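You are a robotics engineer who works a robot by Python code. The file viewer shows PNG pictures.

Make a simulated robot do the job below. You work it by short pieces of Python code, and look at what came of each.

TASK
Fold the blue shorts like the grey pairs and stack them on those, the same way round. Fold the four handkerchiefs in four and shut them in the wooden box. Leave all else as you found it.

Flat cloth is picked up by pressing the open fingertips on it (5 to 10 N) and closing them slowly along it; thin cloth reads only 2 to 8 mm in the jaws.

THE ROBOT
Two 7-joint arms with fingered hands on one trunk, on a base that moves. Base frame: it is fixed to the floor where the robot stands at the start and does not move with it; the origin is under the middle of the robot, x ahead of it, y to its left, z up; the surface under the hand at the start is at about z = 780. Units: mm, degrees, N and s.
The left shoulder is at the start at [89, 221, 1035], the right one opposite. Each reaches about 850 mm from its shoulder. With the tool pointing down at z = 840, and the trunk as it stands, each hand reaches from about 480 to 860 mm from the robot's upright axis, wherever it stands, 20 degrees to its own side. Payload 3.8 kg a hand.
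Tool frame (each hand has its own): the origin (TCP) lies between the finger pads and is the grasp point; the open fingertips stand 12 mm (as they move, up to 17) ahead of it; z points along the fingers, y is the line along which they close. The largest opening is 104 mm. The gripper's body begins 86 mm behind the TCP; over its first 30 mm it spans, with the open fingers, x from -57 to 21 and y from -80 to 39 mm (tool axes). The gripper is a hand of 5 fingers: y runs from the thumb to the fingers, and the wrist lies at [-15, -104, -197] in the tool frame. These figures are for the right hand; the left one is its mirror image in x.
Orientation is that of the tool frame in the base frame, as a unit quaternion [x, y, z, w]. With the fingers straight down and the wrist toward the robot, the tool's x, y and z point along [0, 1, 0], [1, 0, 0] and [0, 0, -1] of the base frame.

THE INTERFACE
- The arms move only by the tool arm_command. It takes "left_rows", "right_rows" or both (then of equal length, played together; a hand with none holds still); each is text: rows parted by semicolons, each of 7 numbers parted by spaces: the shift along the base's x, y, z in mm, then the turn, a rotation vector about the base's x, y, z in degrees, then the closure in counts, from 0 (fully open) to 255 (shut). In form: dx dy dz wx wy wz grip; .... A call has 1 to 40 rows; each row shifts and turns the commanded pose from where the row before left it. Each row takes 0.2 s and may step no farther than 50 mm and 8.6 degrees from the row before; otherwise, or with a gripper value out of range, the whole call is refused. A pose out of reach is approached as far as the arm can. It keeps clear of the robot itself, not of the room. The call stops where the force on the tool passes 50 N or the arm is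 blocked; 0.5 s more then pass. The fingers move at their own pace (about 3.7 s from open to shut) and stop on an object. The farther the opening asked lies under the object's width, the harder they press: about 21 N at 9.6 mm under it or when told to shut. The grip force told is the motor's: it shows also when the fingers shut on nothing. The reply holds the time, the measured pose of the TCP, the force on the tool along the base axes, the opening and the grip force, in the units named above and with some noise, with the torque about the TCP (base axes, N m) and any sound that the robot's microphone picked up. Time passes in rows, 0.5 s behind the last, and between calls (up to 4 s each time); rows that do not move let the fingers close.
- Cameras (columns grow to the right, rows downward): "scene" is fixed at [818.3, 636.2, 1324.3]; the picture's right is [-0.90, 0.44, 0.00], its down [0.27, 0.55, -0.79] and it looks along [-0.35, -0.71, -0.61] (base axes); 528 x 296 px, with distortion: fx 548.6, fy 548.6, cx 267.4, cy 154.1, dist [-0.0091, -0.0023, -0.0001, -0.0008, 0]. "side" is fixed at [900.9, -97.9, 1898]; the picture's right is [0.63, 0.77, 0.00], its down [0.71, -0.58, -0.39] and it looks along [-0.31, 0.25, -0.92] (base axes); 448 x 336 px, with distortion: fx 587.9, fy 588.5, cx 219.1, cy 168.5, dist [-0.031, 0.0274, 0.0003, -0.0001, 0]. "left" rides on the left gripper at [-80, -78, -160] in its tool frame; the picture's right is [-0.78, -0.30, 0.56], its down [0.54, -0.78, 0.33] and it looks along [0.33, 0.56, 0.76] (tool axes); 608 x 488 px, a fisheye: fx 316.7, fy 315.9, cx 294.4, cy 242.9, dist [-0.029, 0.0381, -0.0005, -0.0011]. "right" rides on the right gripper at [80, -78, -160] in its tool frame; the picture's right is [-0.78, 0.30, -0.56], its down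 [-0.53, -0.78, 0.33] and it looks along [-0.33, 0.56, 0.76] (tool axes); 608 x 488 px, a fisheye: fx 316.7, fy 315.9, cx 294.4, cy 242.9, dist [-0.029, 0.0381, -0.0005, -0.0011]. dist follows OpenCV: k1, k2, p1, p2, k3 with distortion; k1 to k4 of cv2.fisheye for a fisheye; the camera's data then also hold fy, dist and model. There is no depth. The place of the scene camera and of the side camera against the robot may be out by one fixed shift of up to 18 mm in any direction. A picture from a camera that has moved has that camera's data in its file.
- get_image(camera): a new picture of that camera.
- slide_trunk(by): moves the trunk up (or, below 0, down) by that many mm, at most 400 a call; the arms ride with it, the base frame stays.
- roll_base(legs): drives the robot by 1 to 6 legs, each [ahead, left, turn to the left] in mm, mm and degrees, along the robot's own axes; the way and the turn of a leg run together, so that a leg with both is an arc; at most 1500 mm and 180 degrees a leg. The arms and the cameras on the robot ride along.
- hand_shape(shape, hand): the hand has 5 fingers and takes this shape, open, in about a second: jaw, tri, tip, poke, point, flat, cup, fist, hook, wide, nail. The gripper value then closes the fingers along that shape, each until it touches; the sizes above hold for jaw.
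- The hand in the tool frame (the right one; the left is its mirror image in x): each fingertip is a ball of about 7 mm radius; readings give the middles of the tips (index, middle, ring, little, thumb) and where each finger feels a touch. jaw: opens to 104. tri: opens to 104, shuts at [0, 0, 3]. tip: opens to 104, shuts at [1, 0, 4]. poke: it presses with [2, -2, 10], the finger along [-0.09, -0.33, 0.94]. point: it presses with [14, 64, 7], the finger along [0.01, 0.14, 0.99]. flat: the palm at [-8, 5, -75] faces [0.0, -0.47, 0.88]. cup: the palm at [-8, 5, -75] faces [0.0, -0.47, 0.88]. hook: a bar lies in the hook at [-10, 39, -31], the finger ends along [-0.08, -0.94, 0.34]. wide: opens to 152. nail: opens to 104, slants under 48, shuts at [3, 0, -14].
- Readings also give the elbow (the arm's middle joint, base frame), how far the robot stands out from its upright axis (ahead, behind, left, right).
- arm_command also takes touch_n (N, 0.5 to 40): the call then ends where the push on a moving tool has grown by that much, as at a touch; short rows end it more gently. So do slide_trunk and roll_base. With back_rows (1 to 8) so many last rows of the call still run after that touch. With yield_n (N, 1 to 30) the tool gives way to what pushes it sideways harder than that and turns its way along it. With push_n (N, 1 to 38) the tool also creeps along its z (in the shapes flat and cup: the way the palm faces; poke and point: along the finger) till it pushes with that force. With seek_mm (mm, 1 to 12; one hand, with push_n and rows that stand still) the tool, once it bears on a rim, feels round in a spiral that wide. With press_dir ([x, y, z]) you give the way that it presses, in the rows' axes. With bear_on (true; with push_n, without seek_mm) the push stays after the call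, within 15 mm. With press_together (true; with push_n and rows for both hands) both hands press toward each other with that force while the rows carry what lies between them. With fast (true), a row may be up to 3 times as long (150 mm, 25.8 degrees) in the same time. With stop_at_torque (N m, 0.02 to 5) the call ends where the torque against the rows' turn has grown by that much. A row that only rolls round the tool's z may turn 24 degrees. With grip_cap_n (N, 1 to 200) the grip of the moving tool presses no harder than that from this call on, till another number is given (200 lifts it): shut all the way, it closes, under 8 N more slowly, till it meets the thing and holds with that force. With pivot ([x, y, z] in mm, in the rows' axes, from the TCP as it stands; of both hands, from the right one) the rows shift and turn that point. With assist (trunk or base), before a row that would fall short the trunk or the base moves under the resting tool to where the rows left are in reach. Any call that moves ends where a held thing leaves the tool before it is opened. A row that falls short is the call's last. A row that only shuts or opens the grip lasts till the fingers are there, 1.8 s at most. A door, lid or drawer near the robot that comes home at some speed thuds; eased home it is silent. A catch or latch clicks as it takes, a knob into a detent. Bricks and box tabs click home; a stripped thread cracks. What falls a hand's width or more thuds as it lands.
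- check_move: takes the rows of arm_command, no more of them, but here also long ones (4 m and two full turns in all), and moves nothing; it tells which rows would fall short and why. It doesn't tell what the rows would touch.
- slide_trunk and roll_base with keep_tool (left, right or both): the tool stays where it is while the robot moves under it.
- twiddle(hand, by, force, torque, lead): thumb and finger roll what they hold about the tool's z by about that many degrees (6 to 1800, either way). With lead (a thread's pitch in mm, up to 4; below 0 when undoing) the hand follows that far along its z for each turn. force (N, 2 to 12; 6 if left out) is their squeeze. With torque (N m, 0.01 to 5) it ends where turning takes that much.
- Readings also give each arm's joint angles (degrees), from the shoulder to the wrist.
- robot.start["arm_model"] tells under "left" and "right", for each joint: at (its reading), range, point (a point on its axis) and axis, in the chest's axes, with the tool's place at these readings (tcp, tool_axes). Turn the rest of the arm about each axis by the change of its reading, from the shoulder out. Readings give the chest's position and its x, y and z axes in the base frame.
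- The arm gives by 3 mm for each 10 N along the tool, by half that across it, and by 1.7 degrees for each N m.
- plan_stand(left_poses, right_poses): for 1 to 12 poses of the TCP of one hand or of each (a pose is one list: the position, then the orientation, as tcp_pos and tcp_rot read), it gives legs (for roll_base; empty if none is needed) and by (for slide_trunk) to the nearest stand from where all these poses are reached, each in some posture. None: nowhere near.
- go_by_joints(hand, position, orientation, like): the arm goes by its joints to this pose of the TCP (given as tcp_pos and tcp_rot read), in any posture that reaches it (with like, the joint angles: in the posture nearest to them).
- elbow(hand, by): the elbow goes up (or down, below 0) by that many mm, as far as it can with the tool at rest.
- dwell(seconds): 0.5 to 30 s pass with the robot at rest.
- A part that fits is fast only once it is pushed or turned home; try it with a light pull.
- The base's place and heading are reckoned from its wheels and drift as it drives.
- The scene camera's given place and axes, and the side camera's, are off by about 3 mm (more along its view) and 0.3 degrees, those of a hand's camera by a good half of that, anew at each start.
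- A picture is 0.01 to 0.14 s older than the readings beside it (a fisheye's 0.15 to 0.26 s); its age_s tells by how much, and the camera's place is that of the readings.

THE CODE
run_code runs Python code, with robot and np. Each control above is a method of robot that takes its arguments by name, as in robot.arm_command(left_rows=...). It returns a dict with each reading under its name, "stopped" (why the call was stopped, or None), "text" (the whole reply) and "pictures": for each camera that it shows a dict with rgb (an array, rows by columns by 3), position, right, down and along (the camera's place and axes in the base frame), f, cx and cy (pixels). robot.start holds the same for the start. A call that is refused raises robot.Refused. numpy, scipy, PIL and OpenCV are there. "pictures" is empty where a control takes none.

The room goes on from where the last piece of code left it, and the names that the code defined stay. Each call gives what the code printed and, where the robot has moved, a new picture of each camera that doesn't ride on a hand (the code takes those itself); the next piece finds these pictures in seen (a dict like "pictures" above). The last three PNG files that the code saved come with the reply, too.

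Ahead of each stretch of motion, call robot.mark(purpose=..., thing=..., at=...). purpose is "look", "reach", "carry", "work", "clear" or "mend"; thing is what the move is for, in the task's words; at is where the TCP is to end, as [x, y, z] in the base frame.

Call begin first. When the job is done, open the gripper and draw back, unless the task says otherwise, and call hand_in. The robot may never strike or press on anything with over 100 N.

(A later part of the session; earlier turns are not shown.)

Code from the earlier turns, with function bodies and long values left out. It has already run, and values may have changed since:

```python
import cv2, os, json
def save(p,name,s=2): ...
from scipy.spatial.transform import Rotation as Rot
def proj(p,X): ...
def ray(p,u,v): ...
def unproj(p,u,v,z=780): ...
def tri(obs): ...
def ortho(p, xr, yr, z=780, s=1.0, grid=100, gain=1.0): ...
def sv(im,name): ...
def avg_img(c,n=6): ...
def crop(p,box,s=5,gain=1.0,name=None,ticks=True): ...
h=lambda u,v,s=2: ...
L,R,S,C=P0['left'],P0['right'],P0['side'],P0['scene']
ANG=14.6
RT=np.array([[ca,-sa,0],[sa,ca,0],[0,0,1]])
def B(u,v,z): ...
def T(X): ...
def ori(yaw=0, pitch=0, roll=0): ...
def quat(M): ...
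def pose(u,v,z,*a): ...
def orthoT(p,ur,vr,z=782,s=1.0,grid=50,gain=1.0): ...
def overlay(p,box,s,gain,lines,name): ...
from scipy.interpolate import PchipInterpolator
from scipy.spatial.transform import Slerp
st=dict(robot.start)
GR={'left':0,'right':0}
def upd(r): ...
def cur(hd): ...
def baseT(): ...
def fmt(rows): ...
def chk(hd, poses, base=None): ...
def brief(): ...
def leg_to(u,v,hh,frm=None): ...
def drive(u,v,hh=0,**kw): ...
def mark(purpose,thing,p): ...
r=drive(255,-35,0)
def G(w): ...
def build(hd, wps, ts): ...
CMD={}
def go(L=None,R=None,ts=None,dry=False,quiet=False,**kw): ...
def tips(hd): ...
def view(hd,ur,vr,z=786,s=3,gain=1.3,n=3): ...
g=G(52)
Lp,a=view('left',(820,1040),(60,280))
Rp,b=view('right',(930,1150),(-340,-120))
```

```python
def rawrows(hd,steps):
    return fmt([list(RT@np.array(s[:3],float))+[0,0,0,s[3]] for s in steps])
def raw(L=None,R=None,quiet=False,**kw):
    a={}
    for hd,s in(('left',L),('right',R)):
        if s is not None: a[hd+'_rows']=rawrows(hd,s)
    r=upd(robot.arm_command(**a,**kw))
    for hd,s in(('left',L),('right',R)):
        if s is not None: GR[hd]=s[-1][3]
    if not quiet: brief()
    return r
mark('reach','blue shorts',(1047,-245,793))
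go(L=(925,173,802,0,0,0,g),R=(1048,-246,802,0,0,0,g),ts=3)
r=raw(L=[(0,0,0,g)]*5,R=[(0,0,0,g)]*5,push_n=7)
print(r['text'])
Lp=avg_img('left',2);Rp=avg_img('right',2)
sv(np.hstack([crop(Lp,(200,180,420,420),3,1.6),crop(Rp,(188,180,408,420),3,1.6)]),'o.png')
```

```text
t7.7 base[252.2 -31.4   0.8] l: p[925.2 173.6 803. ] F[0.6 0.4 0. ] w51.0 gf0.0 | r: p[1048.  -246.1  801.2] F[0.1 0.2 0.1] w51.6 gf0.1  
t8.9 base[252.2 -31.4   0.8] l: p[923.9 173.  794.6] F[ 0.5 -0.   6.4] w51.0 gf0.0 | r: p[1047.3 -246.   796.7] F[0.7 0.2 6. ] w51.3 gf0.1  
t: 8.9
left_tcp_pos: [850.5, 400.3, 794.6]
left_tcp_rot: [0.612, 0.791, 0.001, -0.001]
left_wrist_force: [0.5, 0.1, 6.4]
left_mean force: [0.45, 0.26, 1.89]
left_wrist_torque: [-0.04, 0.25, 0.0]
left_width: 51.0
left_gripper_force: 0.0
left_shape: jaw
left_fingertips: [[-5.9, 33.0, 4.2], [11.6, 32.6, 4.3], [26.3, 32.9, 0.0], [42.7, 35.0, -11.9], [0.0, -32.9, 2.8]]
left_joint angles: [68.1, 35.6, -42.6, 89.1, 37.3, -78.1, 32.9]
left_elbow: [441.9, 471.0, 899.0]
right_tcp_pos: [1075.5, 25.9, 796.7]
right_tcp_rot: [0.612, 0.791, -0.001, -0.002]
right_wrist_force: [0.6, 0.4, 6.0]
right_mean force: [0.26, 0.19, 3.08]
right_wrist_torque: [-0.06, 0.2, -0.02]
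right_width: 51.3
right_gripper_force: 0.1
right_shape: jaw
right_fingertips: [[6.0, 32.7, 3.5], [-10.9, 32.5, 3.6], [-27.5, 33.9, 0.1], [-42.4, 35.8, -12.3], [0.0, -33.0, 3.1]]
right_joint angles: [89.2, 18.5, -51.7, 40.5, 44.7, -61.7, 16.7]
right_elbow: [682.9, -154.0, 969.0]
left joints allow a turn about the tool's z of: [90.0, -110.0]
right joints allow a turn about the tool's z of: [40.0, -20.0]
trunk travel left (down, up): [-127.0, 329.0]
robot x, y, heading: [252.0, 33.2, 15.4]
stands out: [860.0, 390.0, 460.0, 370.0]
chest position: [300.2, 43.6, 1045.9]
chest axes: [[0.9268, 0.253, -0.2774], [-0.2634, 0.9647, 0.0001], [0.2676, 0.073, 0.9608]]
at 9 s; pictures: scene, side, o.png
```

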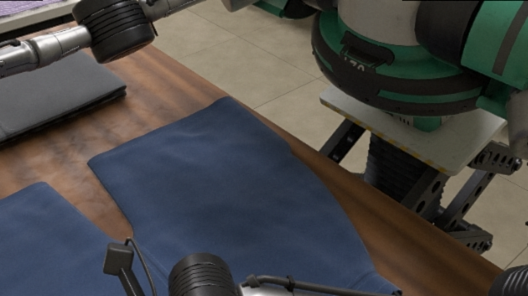

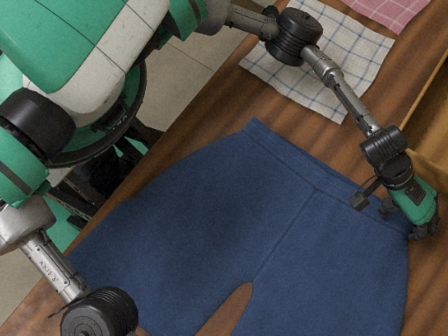

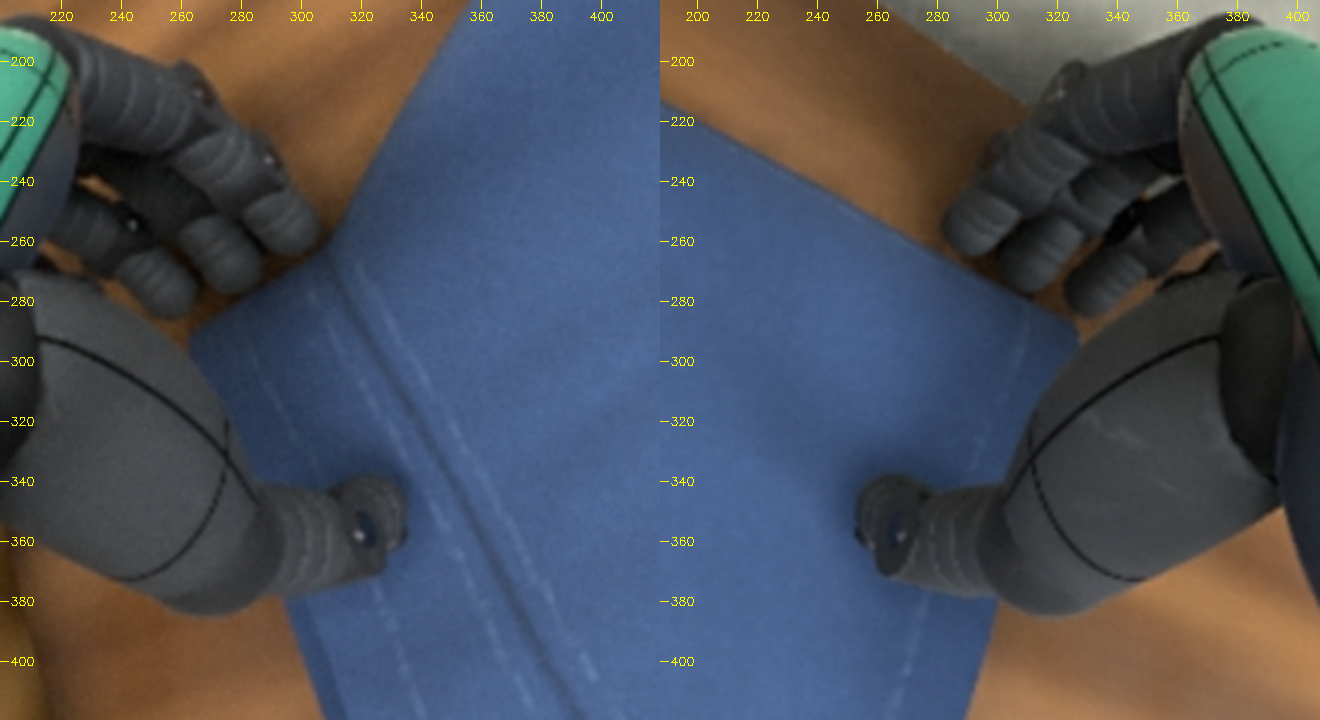

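```python
mark('work','blue shorts',(1025,-246,795))
gs=np.linspace(g,255,12)[1:]
steps=[(-2.0,0,0,x) for x in gs]+[(0,0,0,255)]*2
r=raw(L=steps,R=steps,push_n=7)
print(r['text'])
Lp=avg_img('left',2);Rp=avg_img('right',2)
sv(np.hstack([crop(Lp,(200,180,420,420),3,1.6),crop(Rp,(188,180,408,420),3,1.6)]),'o.png')
```

```text
t12.0 base[252.2 -31.4   0.8] l: p[903.5 173.2 792.9] F[ 1.3 -0.4  8.8] w10.5 gf20.9 | r: p[1026.9 -245.   795.3] F[2.3 1.9 7.1] w9.7 gf20.9  
t: 12.0
left_tcp_pos: [830.7, 395.4, 792.9]
left_tcp_rot: [0.611, 0.791, 0.001, 0.004]
left_wrist_force: [1.4, -0.1, 8.8]
left_mean force: [2.23, -0.28, 7.91]
left_wrist_torque: [-0.04, -0.01, -0.02]
left_width: 10.5
left_gripper_force: 20.9
left_shape: jaw
left_fingertips: [[-5.6, 13.6, 4.4], [11.1, 11.6, 2.9], [27.2, 9.3, 0.6], [41.8, 10.2, -12.2], [-2.2, -2.1, -0.3]]
left_joint angles: [65.0, 38.5, -41.6, 95.2, 37.3, -79.0, 35.3]
left_elbow: [425.0, 480.1, 893.1]
right_tcp_pos: [1055.5, 21.8, 795.3]
right_tcp_rot: [0.611, 0.792, 0.008, 0.002]
right_wrist_force: [1.7, 2.4, 7.1]
right_mean force: [1.5, 2.37, 7.07]
right_wrist_torque: [0.03, -0.08, -0.02]
right_width: 9.7
right_gripper_force: 20.9
right_shape: jaw
right_fingertips: [[5.8, 12.0, 2.7], [-11.8, 9.9, 2.0], [-26.5, 8.2, 0.6], [-43.8, 8.9, -11.7], [2.1, -2.4, 0.6]]
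right_touch: [[10.2, 12.7, 11.9], -, -, -, -]
right_joint angles: [84.3, 24.8, -51.4, 54.4, 43.4, -64.5, 22.3]
right_elbow: [676.1, -188.1, 949.1]
left joints allow a turn about the tool's z of: [110.0, -70.0]
right joints allow a turn about the tool's z of: [50.0, -40.0]
trunk travel left (down, up): [-127.0, 329.0]
robot x, y, heading: [252.0, 33.2, 15.4]
stands out: [820.0, 390.0, 470.0, 400.0]
chest position: [300.1, 43.7, 1045.7]
chest axes: [[0.9268, 0.2531, -0.2775], [-0.2635, 0.9647, -0.0001], [0.2677, 0.0732, 0.9607]]
at 12 s; pictures: scene, side, o.png
```

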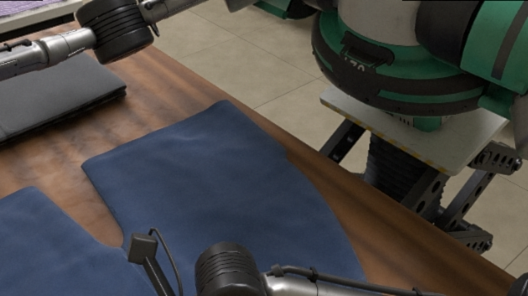

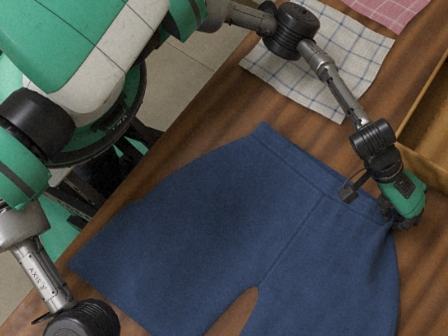

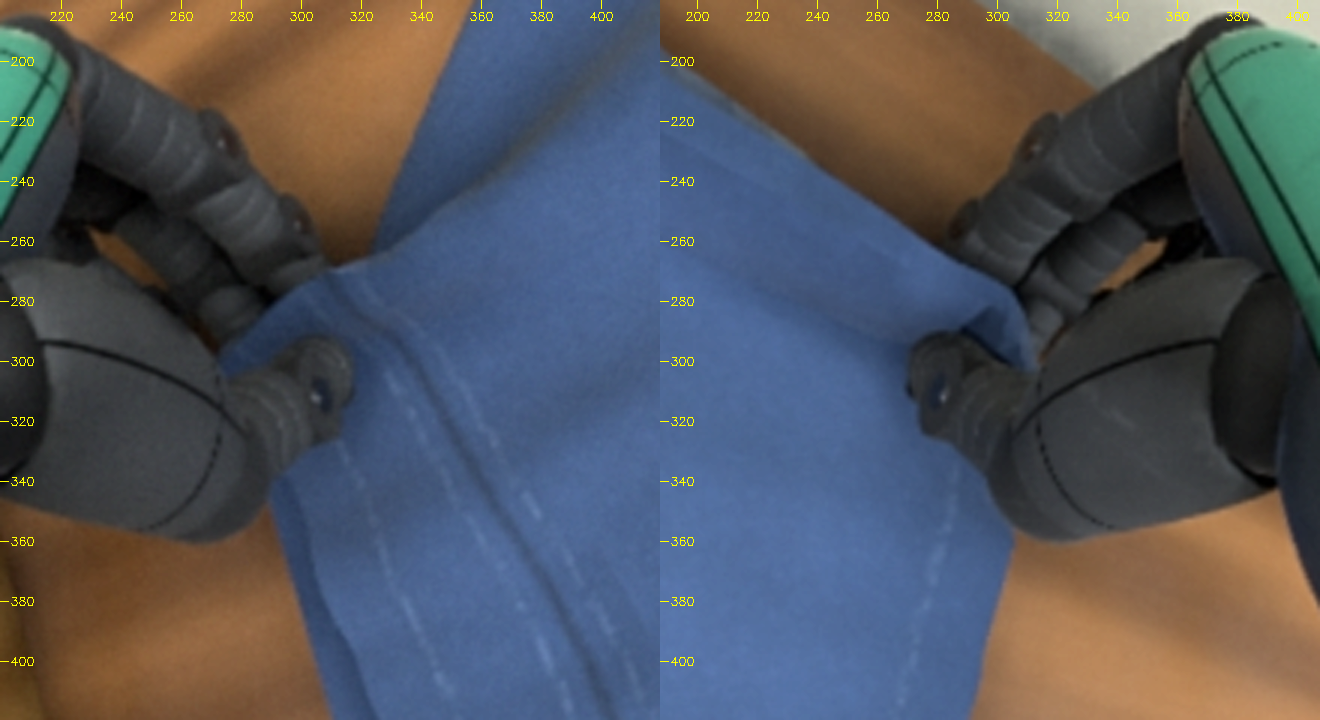

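```python
Sp=avg_img('side',4);Cp=avg_img('scene',4)
sv(np.vstack([orthoT(S,(400,1000),(-350,300),z=786,s=1.2,gain=1.5),orthoT(Sp,(400,1000),(-350,300),z=786,s=1.2,gain=1.5)]),'a.png')
sv(np.vstack([orthoT(C,(400,1000),(-350,300),z=786,s=1.2,gain=1.5),orthoT(Cp,(400,1000),(-350,300),z=786,s=1.2,gain=1.5)]),'b.png')
sv(np.vstack([orthoT(Lp,(600,1150),(-350,300),z=786,s=1.2,gain=1.5),orthoT(Rp,(600,1150),(-350,300),z=786,s=1.2,gain=1.5)]),'c.png')
```

```text
at 12 s; pictures: a.png, b.png, c.png
```

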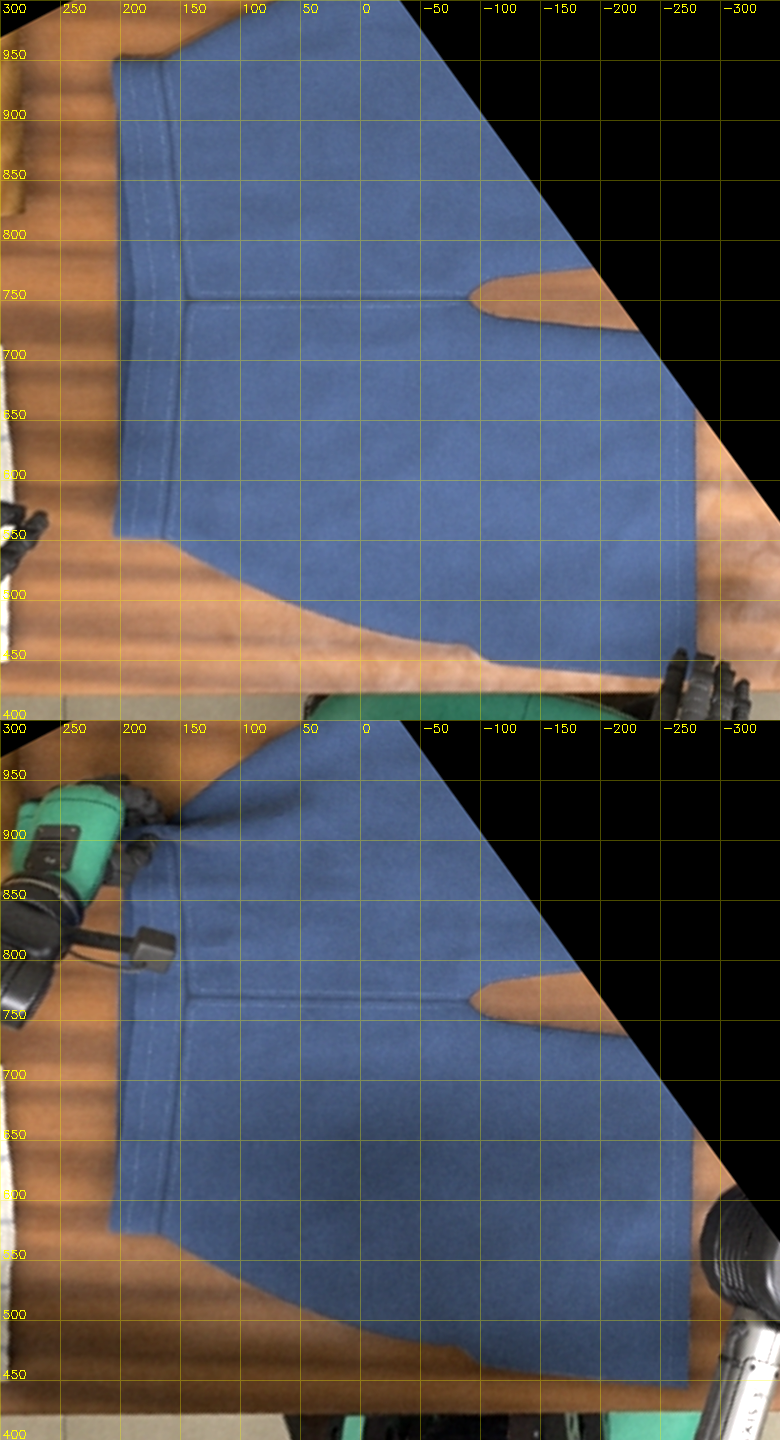

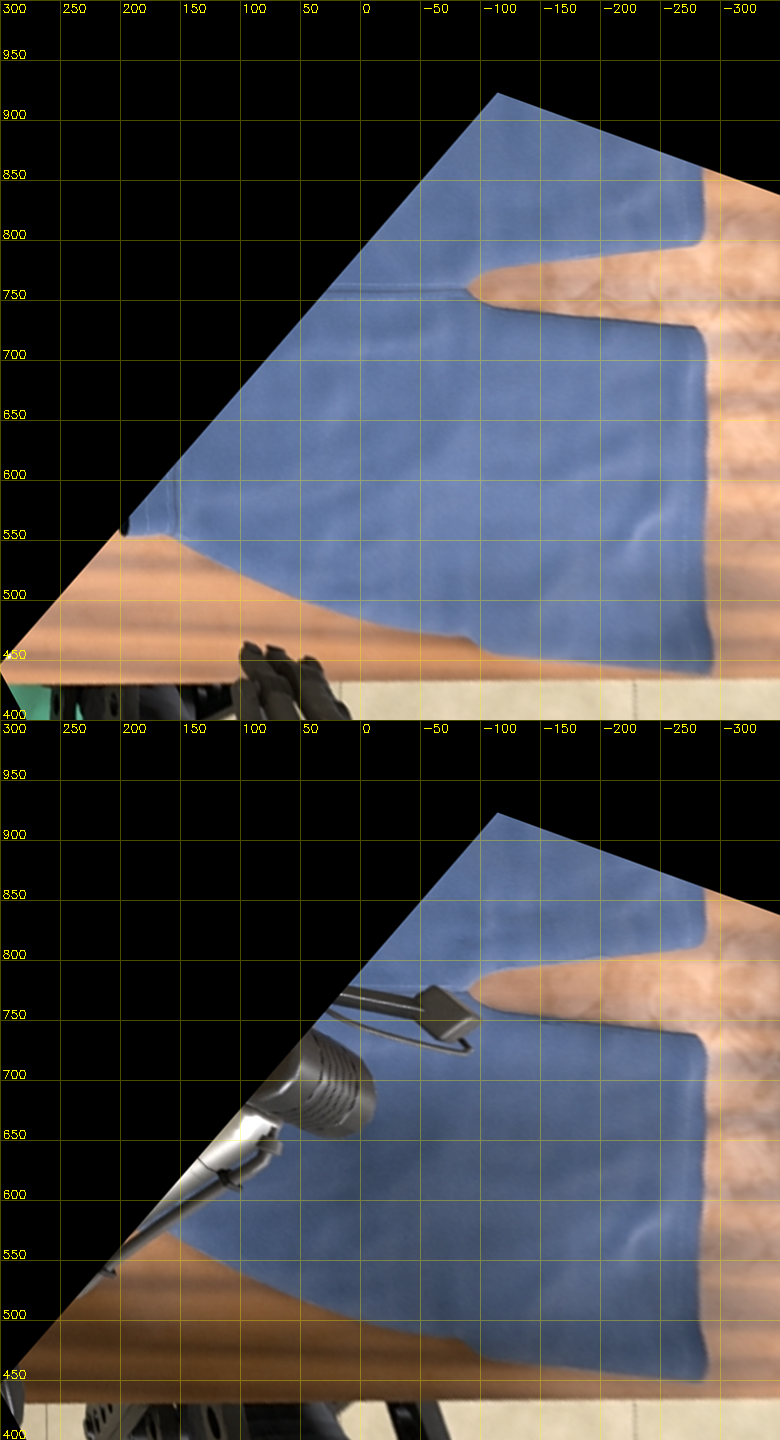

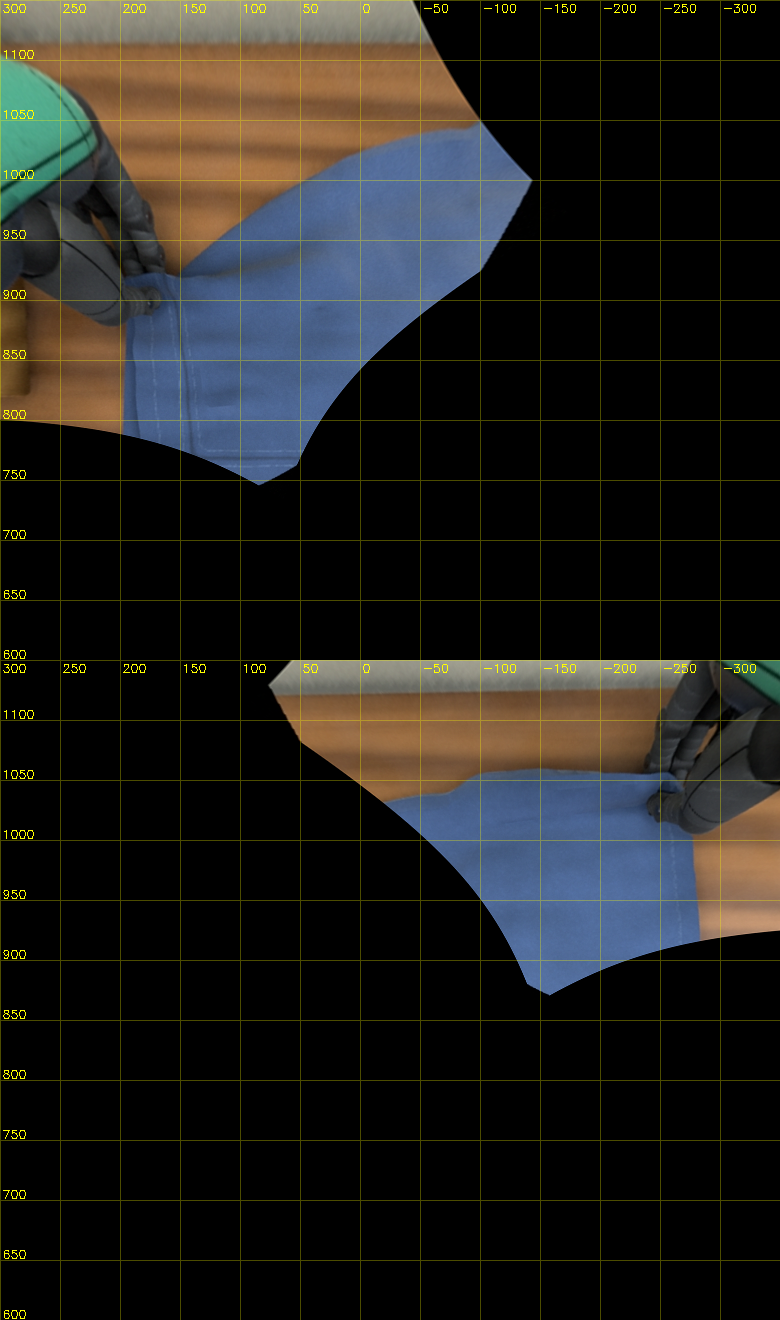

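```python
mark('work','blue shorts',(768,-244,1020))
def arc(u0,uf,z0,v0,v1,ss,pit,bul=0.13,top=0.9):
    r=u0-uf; return [(uf+r*(1-s),v0+(v1-v0)*s,z0+r*(top*s+bul*np.sin(np.pi*s)),0,pit*s,0,255) for s in ss]
ss=[0.08,0.3,0.65,0.92,1]
Lw=arc(903,772,797,173,173,ss,10);Rw=arc(1027,770,798,-245,-243,ss,10)
print(np.array(Lw),np.array(Rw))
go(L=Lw,R=Rw,ts=[2,5,9,13,15])
Lp=avg_img('left',2);Rp=avg_img('right',2)
sv(np.hstack([crop(Lp,(0,0,608,488),1.2,1.5),crop(Rp,(0,0,608,488),1.2,1.5)]),'o.png')
```

```text
[[892.5 173.  810.7   0.    0.8   0.  255. ]
 [863.7 173.  846.1   0.    3.    0.  255. ]
 [817.9 173.  888.8   0.    6.5   0.  255. ]
 [782.5 173.  909.7   0.    9.2   0.  255. ]
 [772.  173.  914.9   0.   10.    0.  255. ]] [[1006.4 -244.8  824.8    0.     0.8    0.   255. ]
 [ 949.9 -244.4  894.4    0.     3.     0.   255. ]
 [ 860.  -243.7  978.1    0.     6.5    0.   255. ]
 [ 790.6 -243.2 1019.1    0.     9.2    0.   255. ]
 [ 770.  -243.  1029.3    0.    10.     0.   255. ]]
t15.5 base[252.2 -31.4   0.8] l: p[771.1 173.1 909.6] F[ 0.7 -1.1  0. ] w7.0 gf21.1 | r: p[ 769.1 -244.2 1023.8] F[ 0.   1.3 -0.6] w6.5 gf21.1
at 17 s; pictures: scene, side, o.png
```

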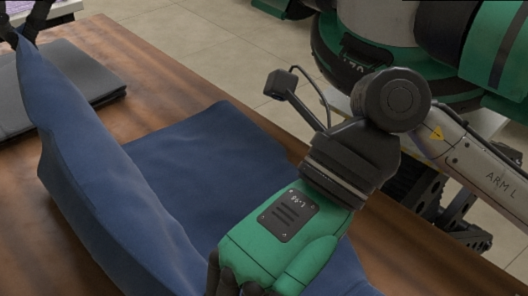

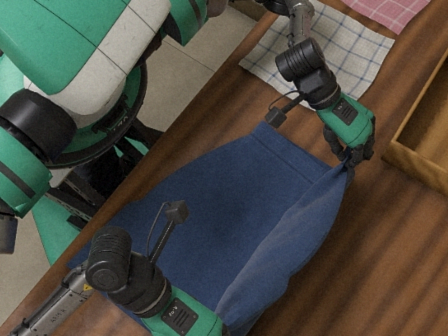

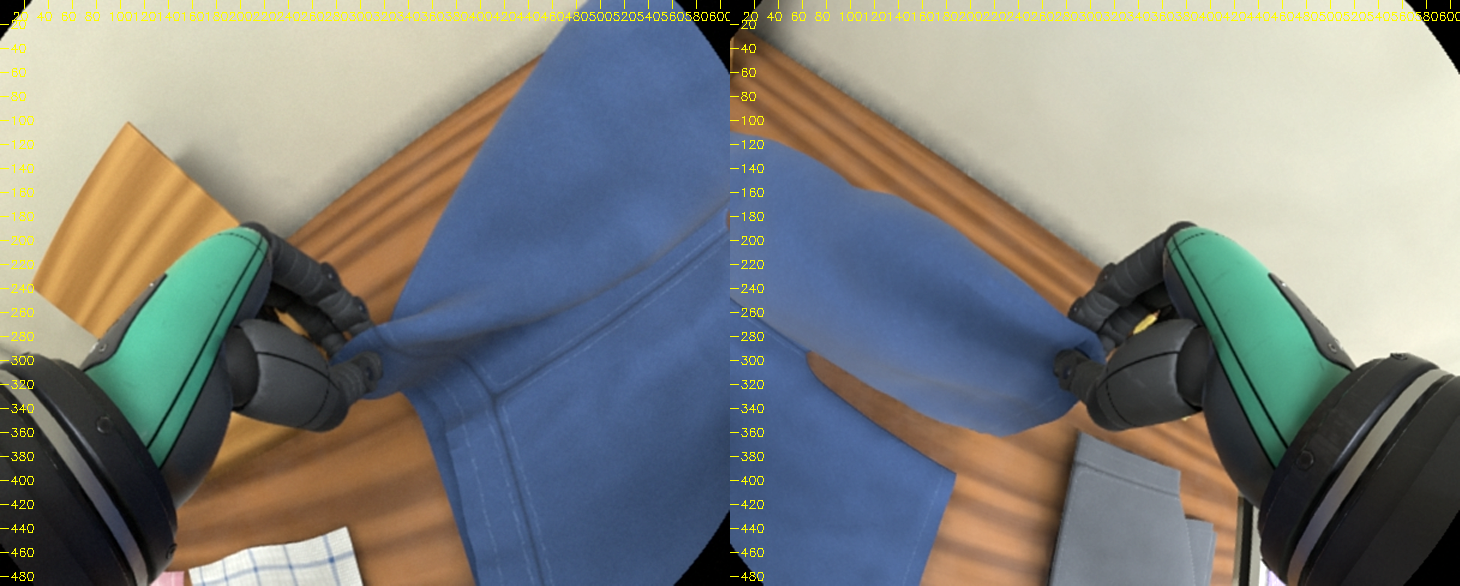

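```python
Rg=avg_img('right',4)
mark('work','blue shorts',(769,-244,1024))
r=drive(-15,-35,0,keep_tool='both')
Lp=avg_img('left',2);Rp=avg_img('right',2)
sv(np.hstack([crop(Lp,(0,0,608,488),1.2,1.5,ticks=False),crop(Rp,(0,0,608,488),1.2,1.5,ticks=False)]),'o.png')
sv(orthoT(Rg,(500,1000),(-800,-300),z=808,s=2,gain=1.6),'a.png')
```

```text
t23.0 base[-21.5 -39.   -0.2] l: p[768.8 169.9 908.6] F[ 0.1 -0.7 -0.8] w6.2 gf20.9 | r: p[ 766.7 -247.1 1023.1] F[-0.1  0.9 -0.7] w6.5 gf21.7
at 24 s; pictures: scene, side, o.png, a.png
```

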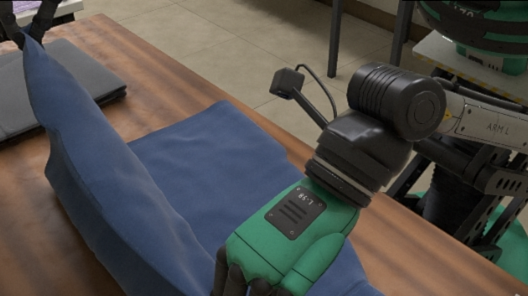

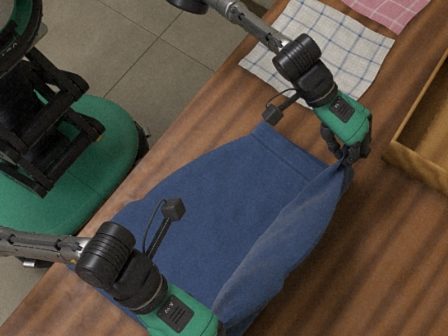

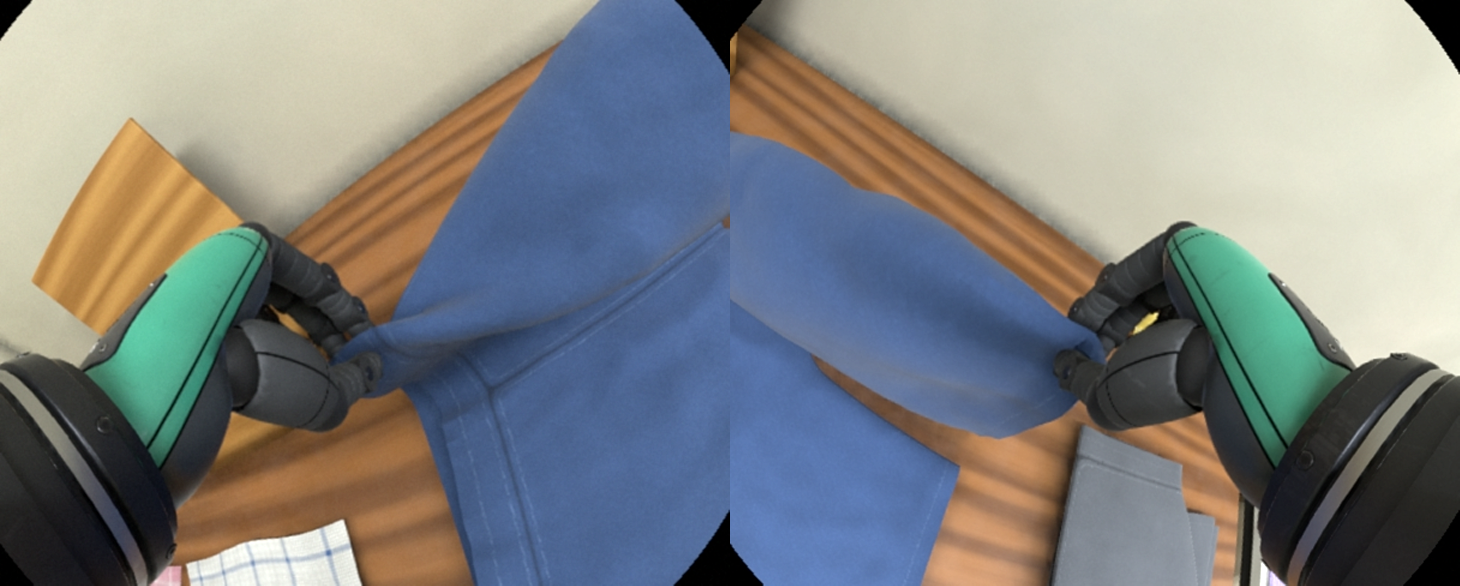

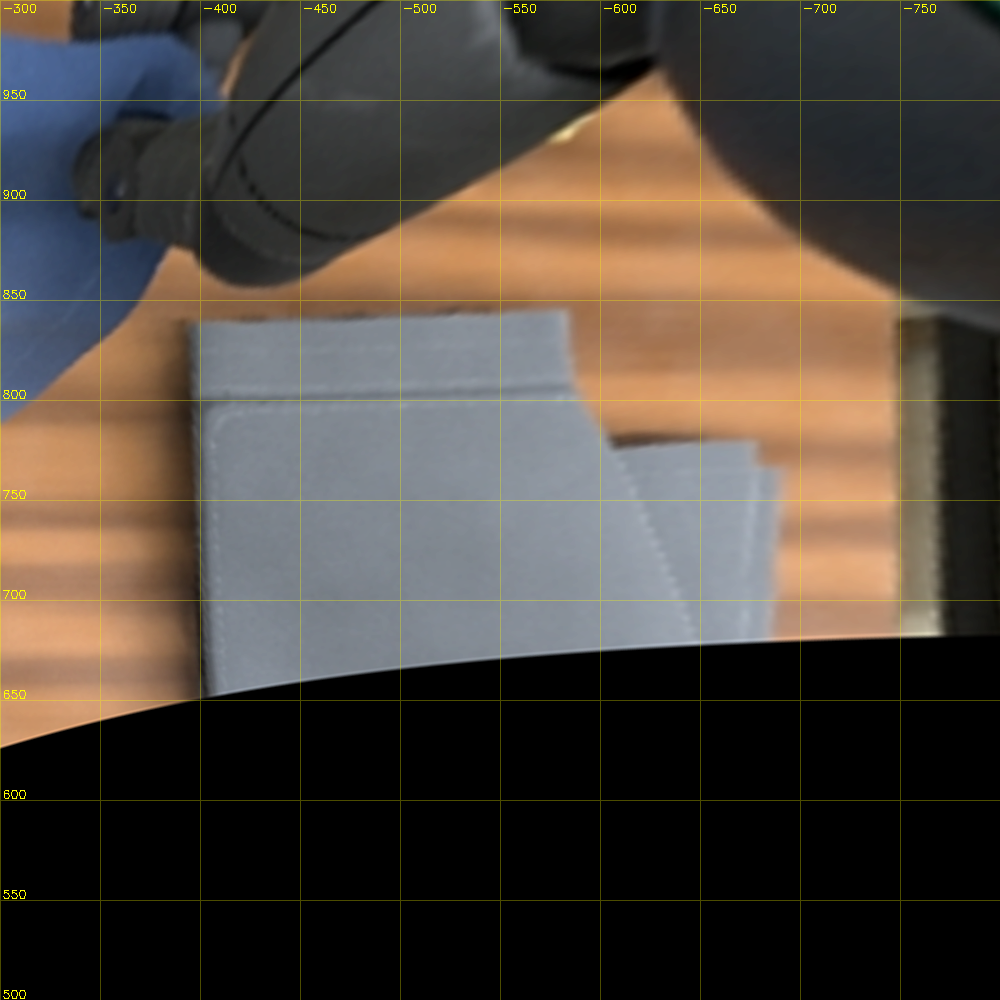

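```python
def down(uf,u1,ztop,z1,v,ss,p0,p1,bul=0.13):
    r=uf-u1; return [(uf-r*s,v,ztop+(z1-ztop)*s+r*bul*np.sin(np.pi*s),0,p0+(p1-p0)*min(1,s*1.3),0,255) for s in ss]
ss=[0.1,0.4,0.72,0.9]
Lw=down(769,642,909,810,171,ss,10,40);Rw=down(767,512,1023,810,-244,ss,10,40)
print(np.array(Lw),np.array(Rw))
go(L=Lw+[(642,171,810,0,40,0,255)],R=Rw+[(512,-244,810,0,40,0,255)],ts=[2,6,10,13,15],dry=True)
mark('work','blue shorts',Rw[-1])
go(L=Lw,R=Rw,ts=[2,6,10,13])
Lp=avg_img('left',2);Rp=avg_img('right',2)
def both(Lp,Rp,name='o.png',s=1.3,gain=1.4): sv(np.hstack([crop(Lp,(0,0,608,488),s,gain,ticks=False),crop(Rp,(0,0,608,488),s,gain,ticks=False)]),name)
both(Lp,Rp)
Sp=avg_img('side',3);Cp=avg_img('scene',3)
sv(orthoT(Sp,(380,900),(-350,300),z=790,s=1.6,gain=1.6),'a.png');save(Cp,'b.png',2.5)
```

```text
[[756.3 171.  904.2   0.   13.9   0.  255. ]
 [718.2 171.  885.1   0.   25.6   0.  255. ]
 [677.6 171.  850.4   0.   38.1   0.  255. ]
 [654.7 171.  825.    0.   40.    0.  255. ]] [[ 741.5 -244.  1011.9    0.    13.9    0.   255. ]
 [ 665.  -244.   969.3    0.    25.6    0.   255. ]
 [ 583.4 -244.   895.2    0.    38.1    0.   255. ]
 [ 537.5 -244.   841.5    0.    40.     0.   255. ]]
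left max step 14.0 3.1
right max step 28.9 3.1
every row is in reach
t27.1 base[-21.5 -39.   -0.2] l: p[653.6 170.9 826. ] F[-0.3 -0.9 -1.3] w5.1 gf21.1 | r: p[ 537.  -244.   841.6] F[0.4 1.1 0. ] w6.2 gf20.8
at 27 s; pictures: scene, side, o.png, a.png, b.png
```

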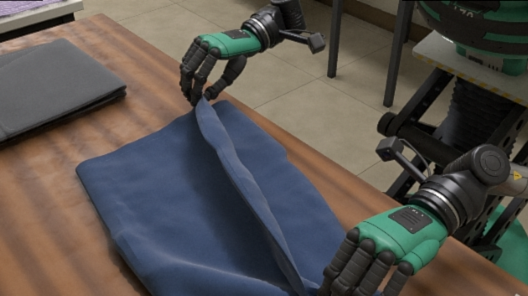

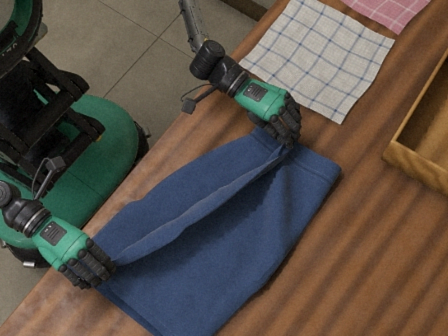

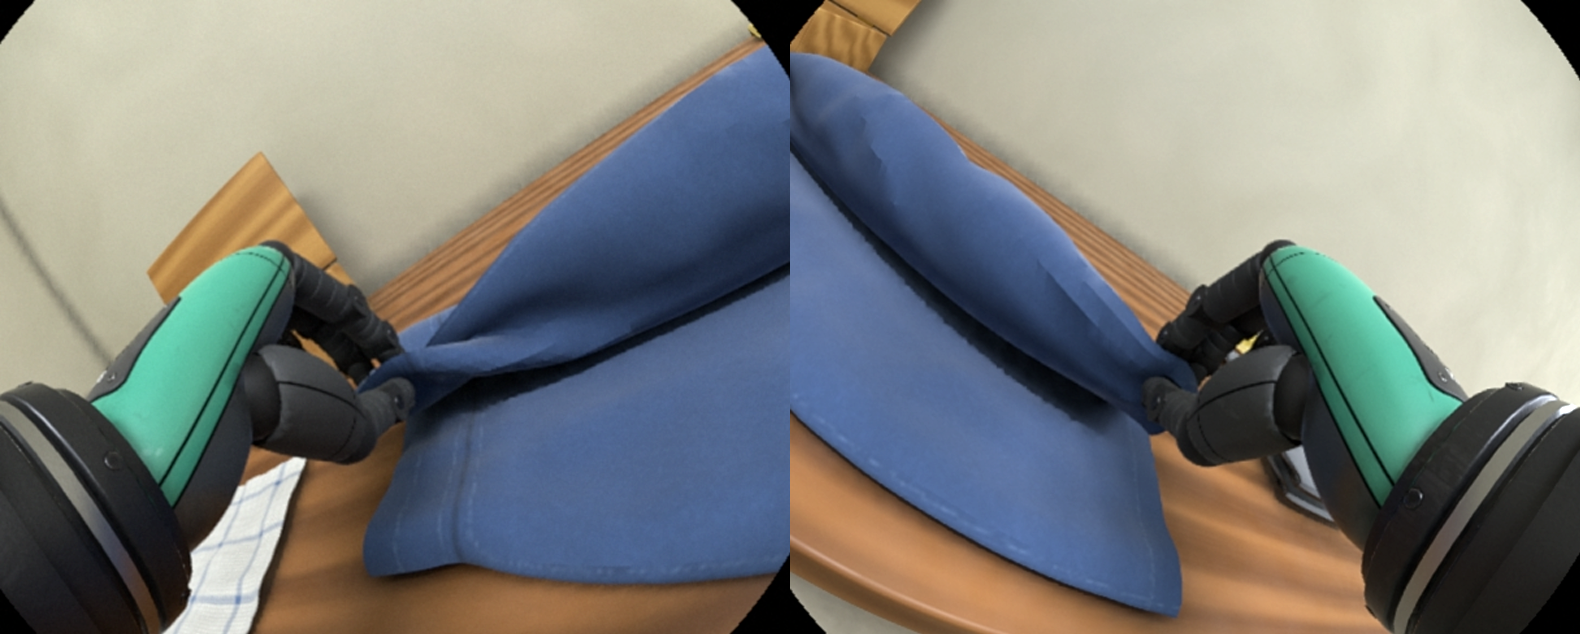

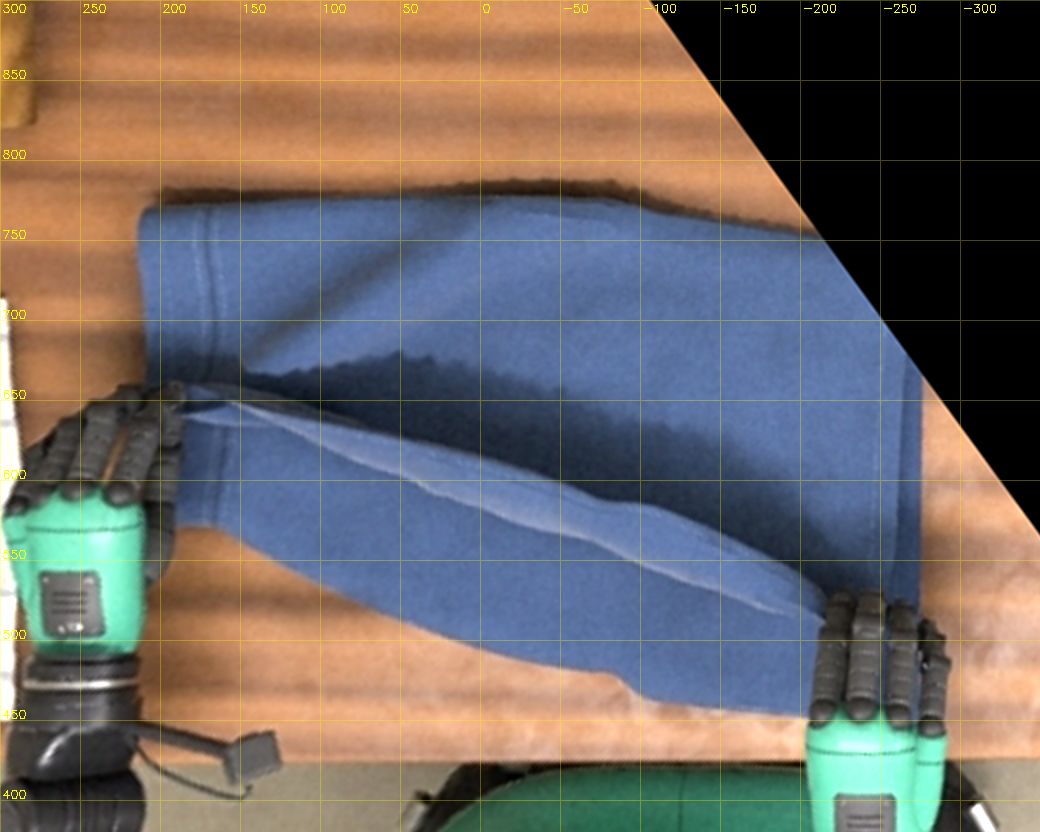

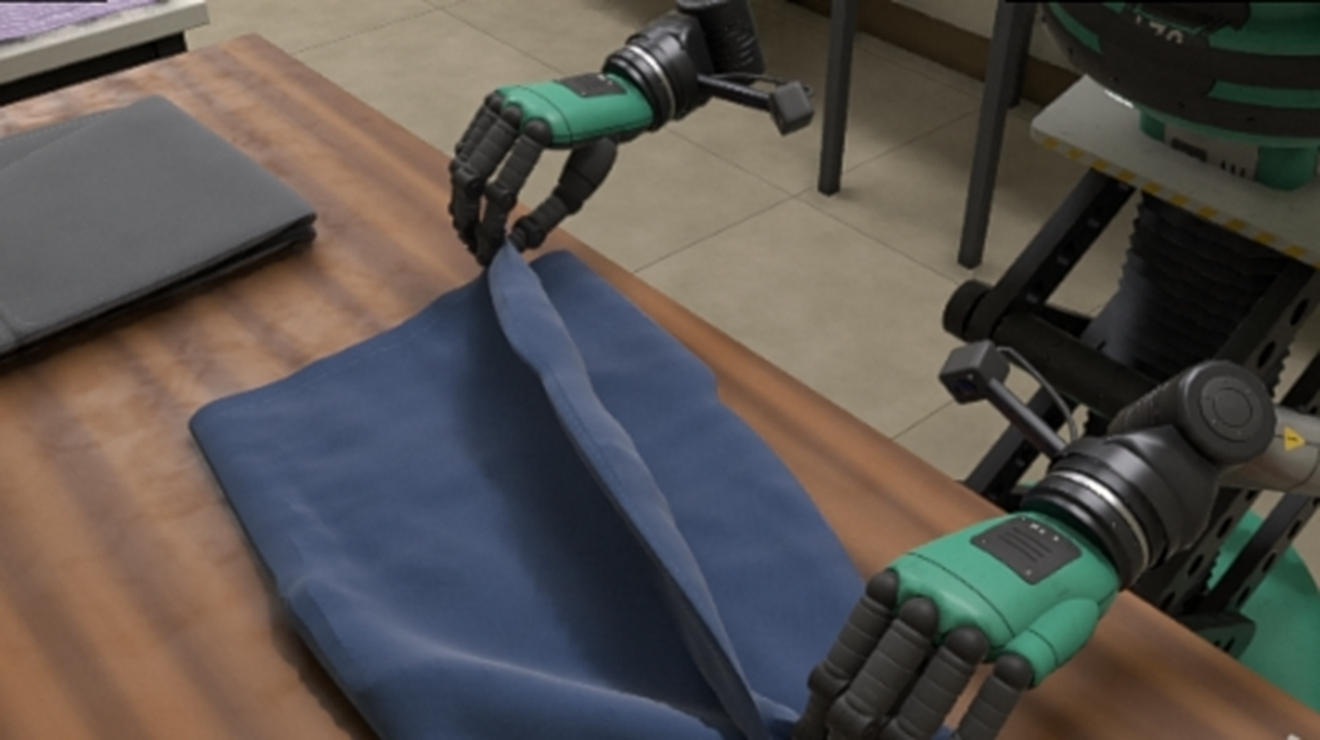

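```python
mark('work','blue shorts',(508,-252,808))
go(L=(641,166,808,0,40,0,255),R=(508,-252,808,0,40,0,255),ts=4)
mark('clear','blue shorts',(485,-252,830))
g=G(52)
go(L=(615,166,828,0,30,0,g),R=(485,-252,828,0,30,0,g),ts=10)
Lp=avg_img('left',2);Rp=avg_img('right',2);both(Lp,Rp)
Sp=avg_img('side',3);Cp=avg_img('scene',3)
sv(orthoT(Sp,(380,900),(-350,300),z=790,s=1.6,gain=1.6),'a.png');save(Cp,'b.png',2.5)
```

```text
t28.7 base[-21.5 -39.   -0.2] l: p[641.3 165.6 807.6] F[-0.6 -1.7 -1.4] w5.4 gf21.3 | r: p[ 508.5 -251.3  808. ] F[1.2 2.3 0.2] w6.2 gf20.8  
Traceback (most recent call last):
  File "code16", line 6, in <module>
    go(L=(615,166,828,0,30,0,g),R=(485,-252,828,0,30,0,g),ts=10)
    ~~^^^^^^^^^^^^^^^^^^^^^^^^^^^^^^^^^^^^^^^^^^^^^^^^^^^^^^^^^^
  File "code9", line 32, in go
    raise RuntimeError(c)
RuntimeError: right hand would fall short: row 7, 8, 10 (row 7: joint 4 at its end (1 is at the shoulder); short by 3.0 mm and 1.0 degrees; the last pose is in reach with the trunk moved by 50.0 mm; with assist the robot looks for a place from which the rows are in reach)
left fingertips at the last pose, as now bent (base frame): [[569.0, 315.0, 830.0], [562.0, 330.0, 829.0], [551.0, 344.0, 830.0], [543.0, 358.0, 841.0], [552.0, 314.0, 825.0]]
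right fingertips at the last pose, as now bent (base frame): [[543.0, -113.0, 831.0], [544.0, -131.0, 830.0], [544.0, -147.0, 830.0], [543.0, -164.0, 842.0], [530.0, -121.0, 827.0]]
at 29 s; pictures: scene, side
```

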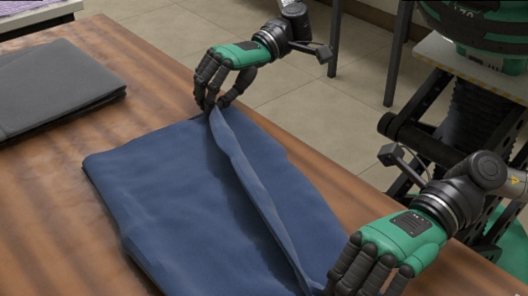

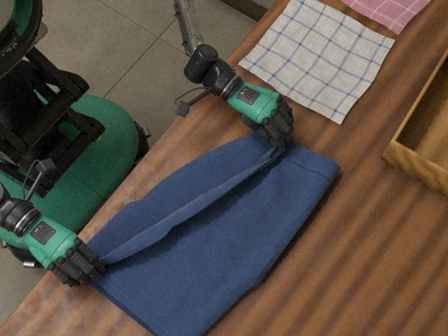

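```python
mark('clear','blue shorts',(488,-252,828))
g=G(52)
go(L=[(641,166,811,0,39,0,G(18)),(618,166,828,0,20,0,g)],R=[(508,-252,811,0,39,0,G(18)),(488,-252,828,0,20,0,g)],ts=[3,10])
Lp=avg_img('left',2);Rp=avg_img('right',2);both(Lp,Rp)
Sp=avg_img('side',3);Cp=avg_img('scene',3)
sv(orthoT(Sp,(380,900),(-350,300),z=790,s=1.6,gain=1.6),'a.png');save(Cp,'b.png',2.5)
```

```text
t32.0 base[-21.5 -39.   -0.2] l: p[618.2 166.7 827.9] F[ 0.1  0.2 -0.3] w50.0 gf0.0 | r: p[ 488.  -253.   827.9] F[-0.2  0.1 -0.1] w50.5 gf0.1
at 32 s; pictures: scene, side, o.png, a.png, b.png
```

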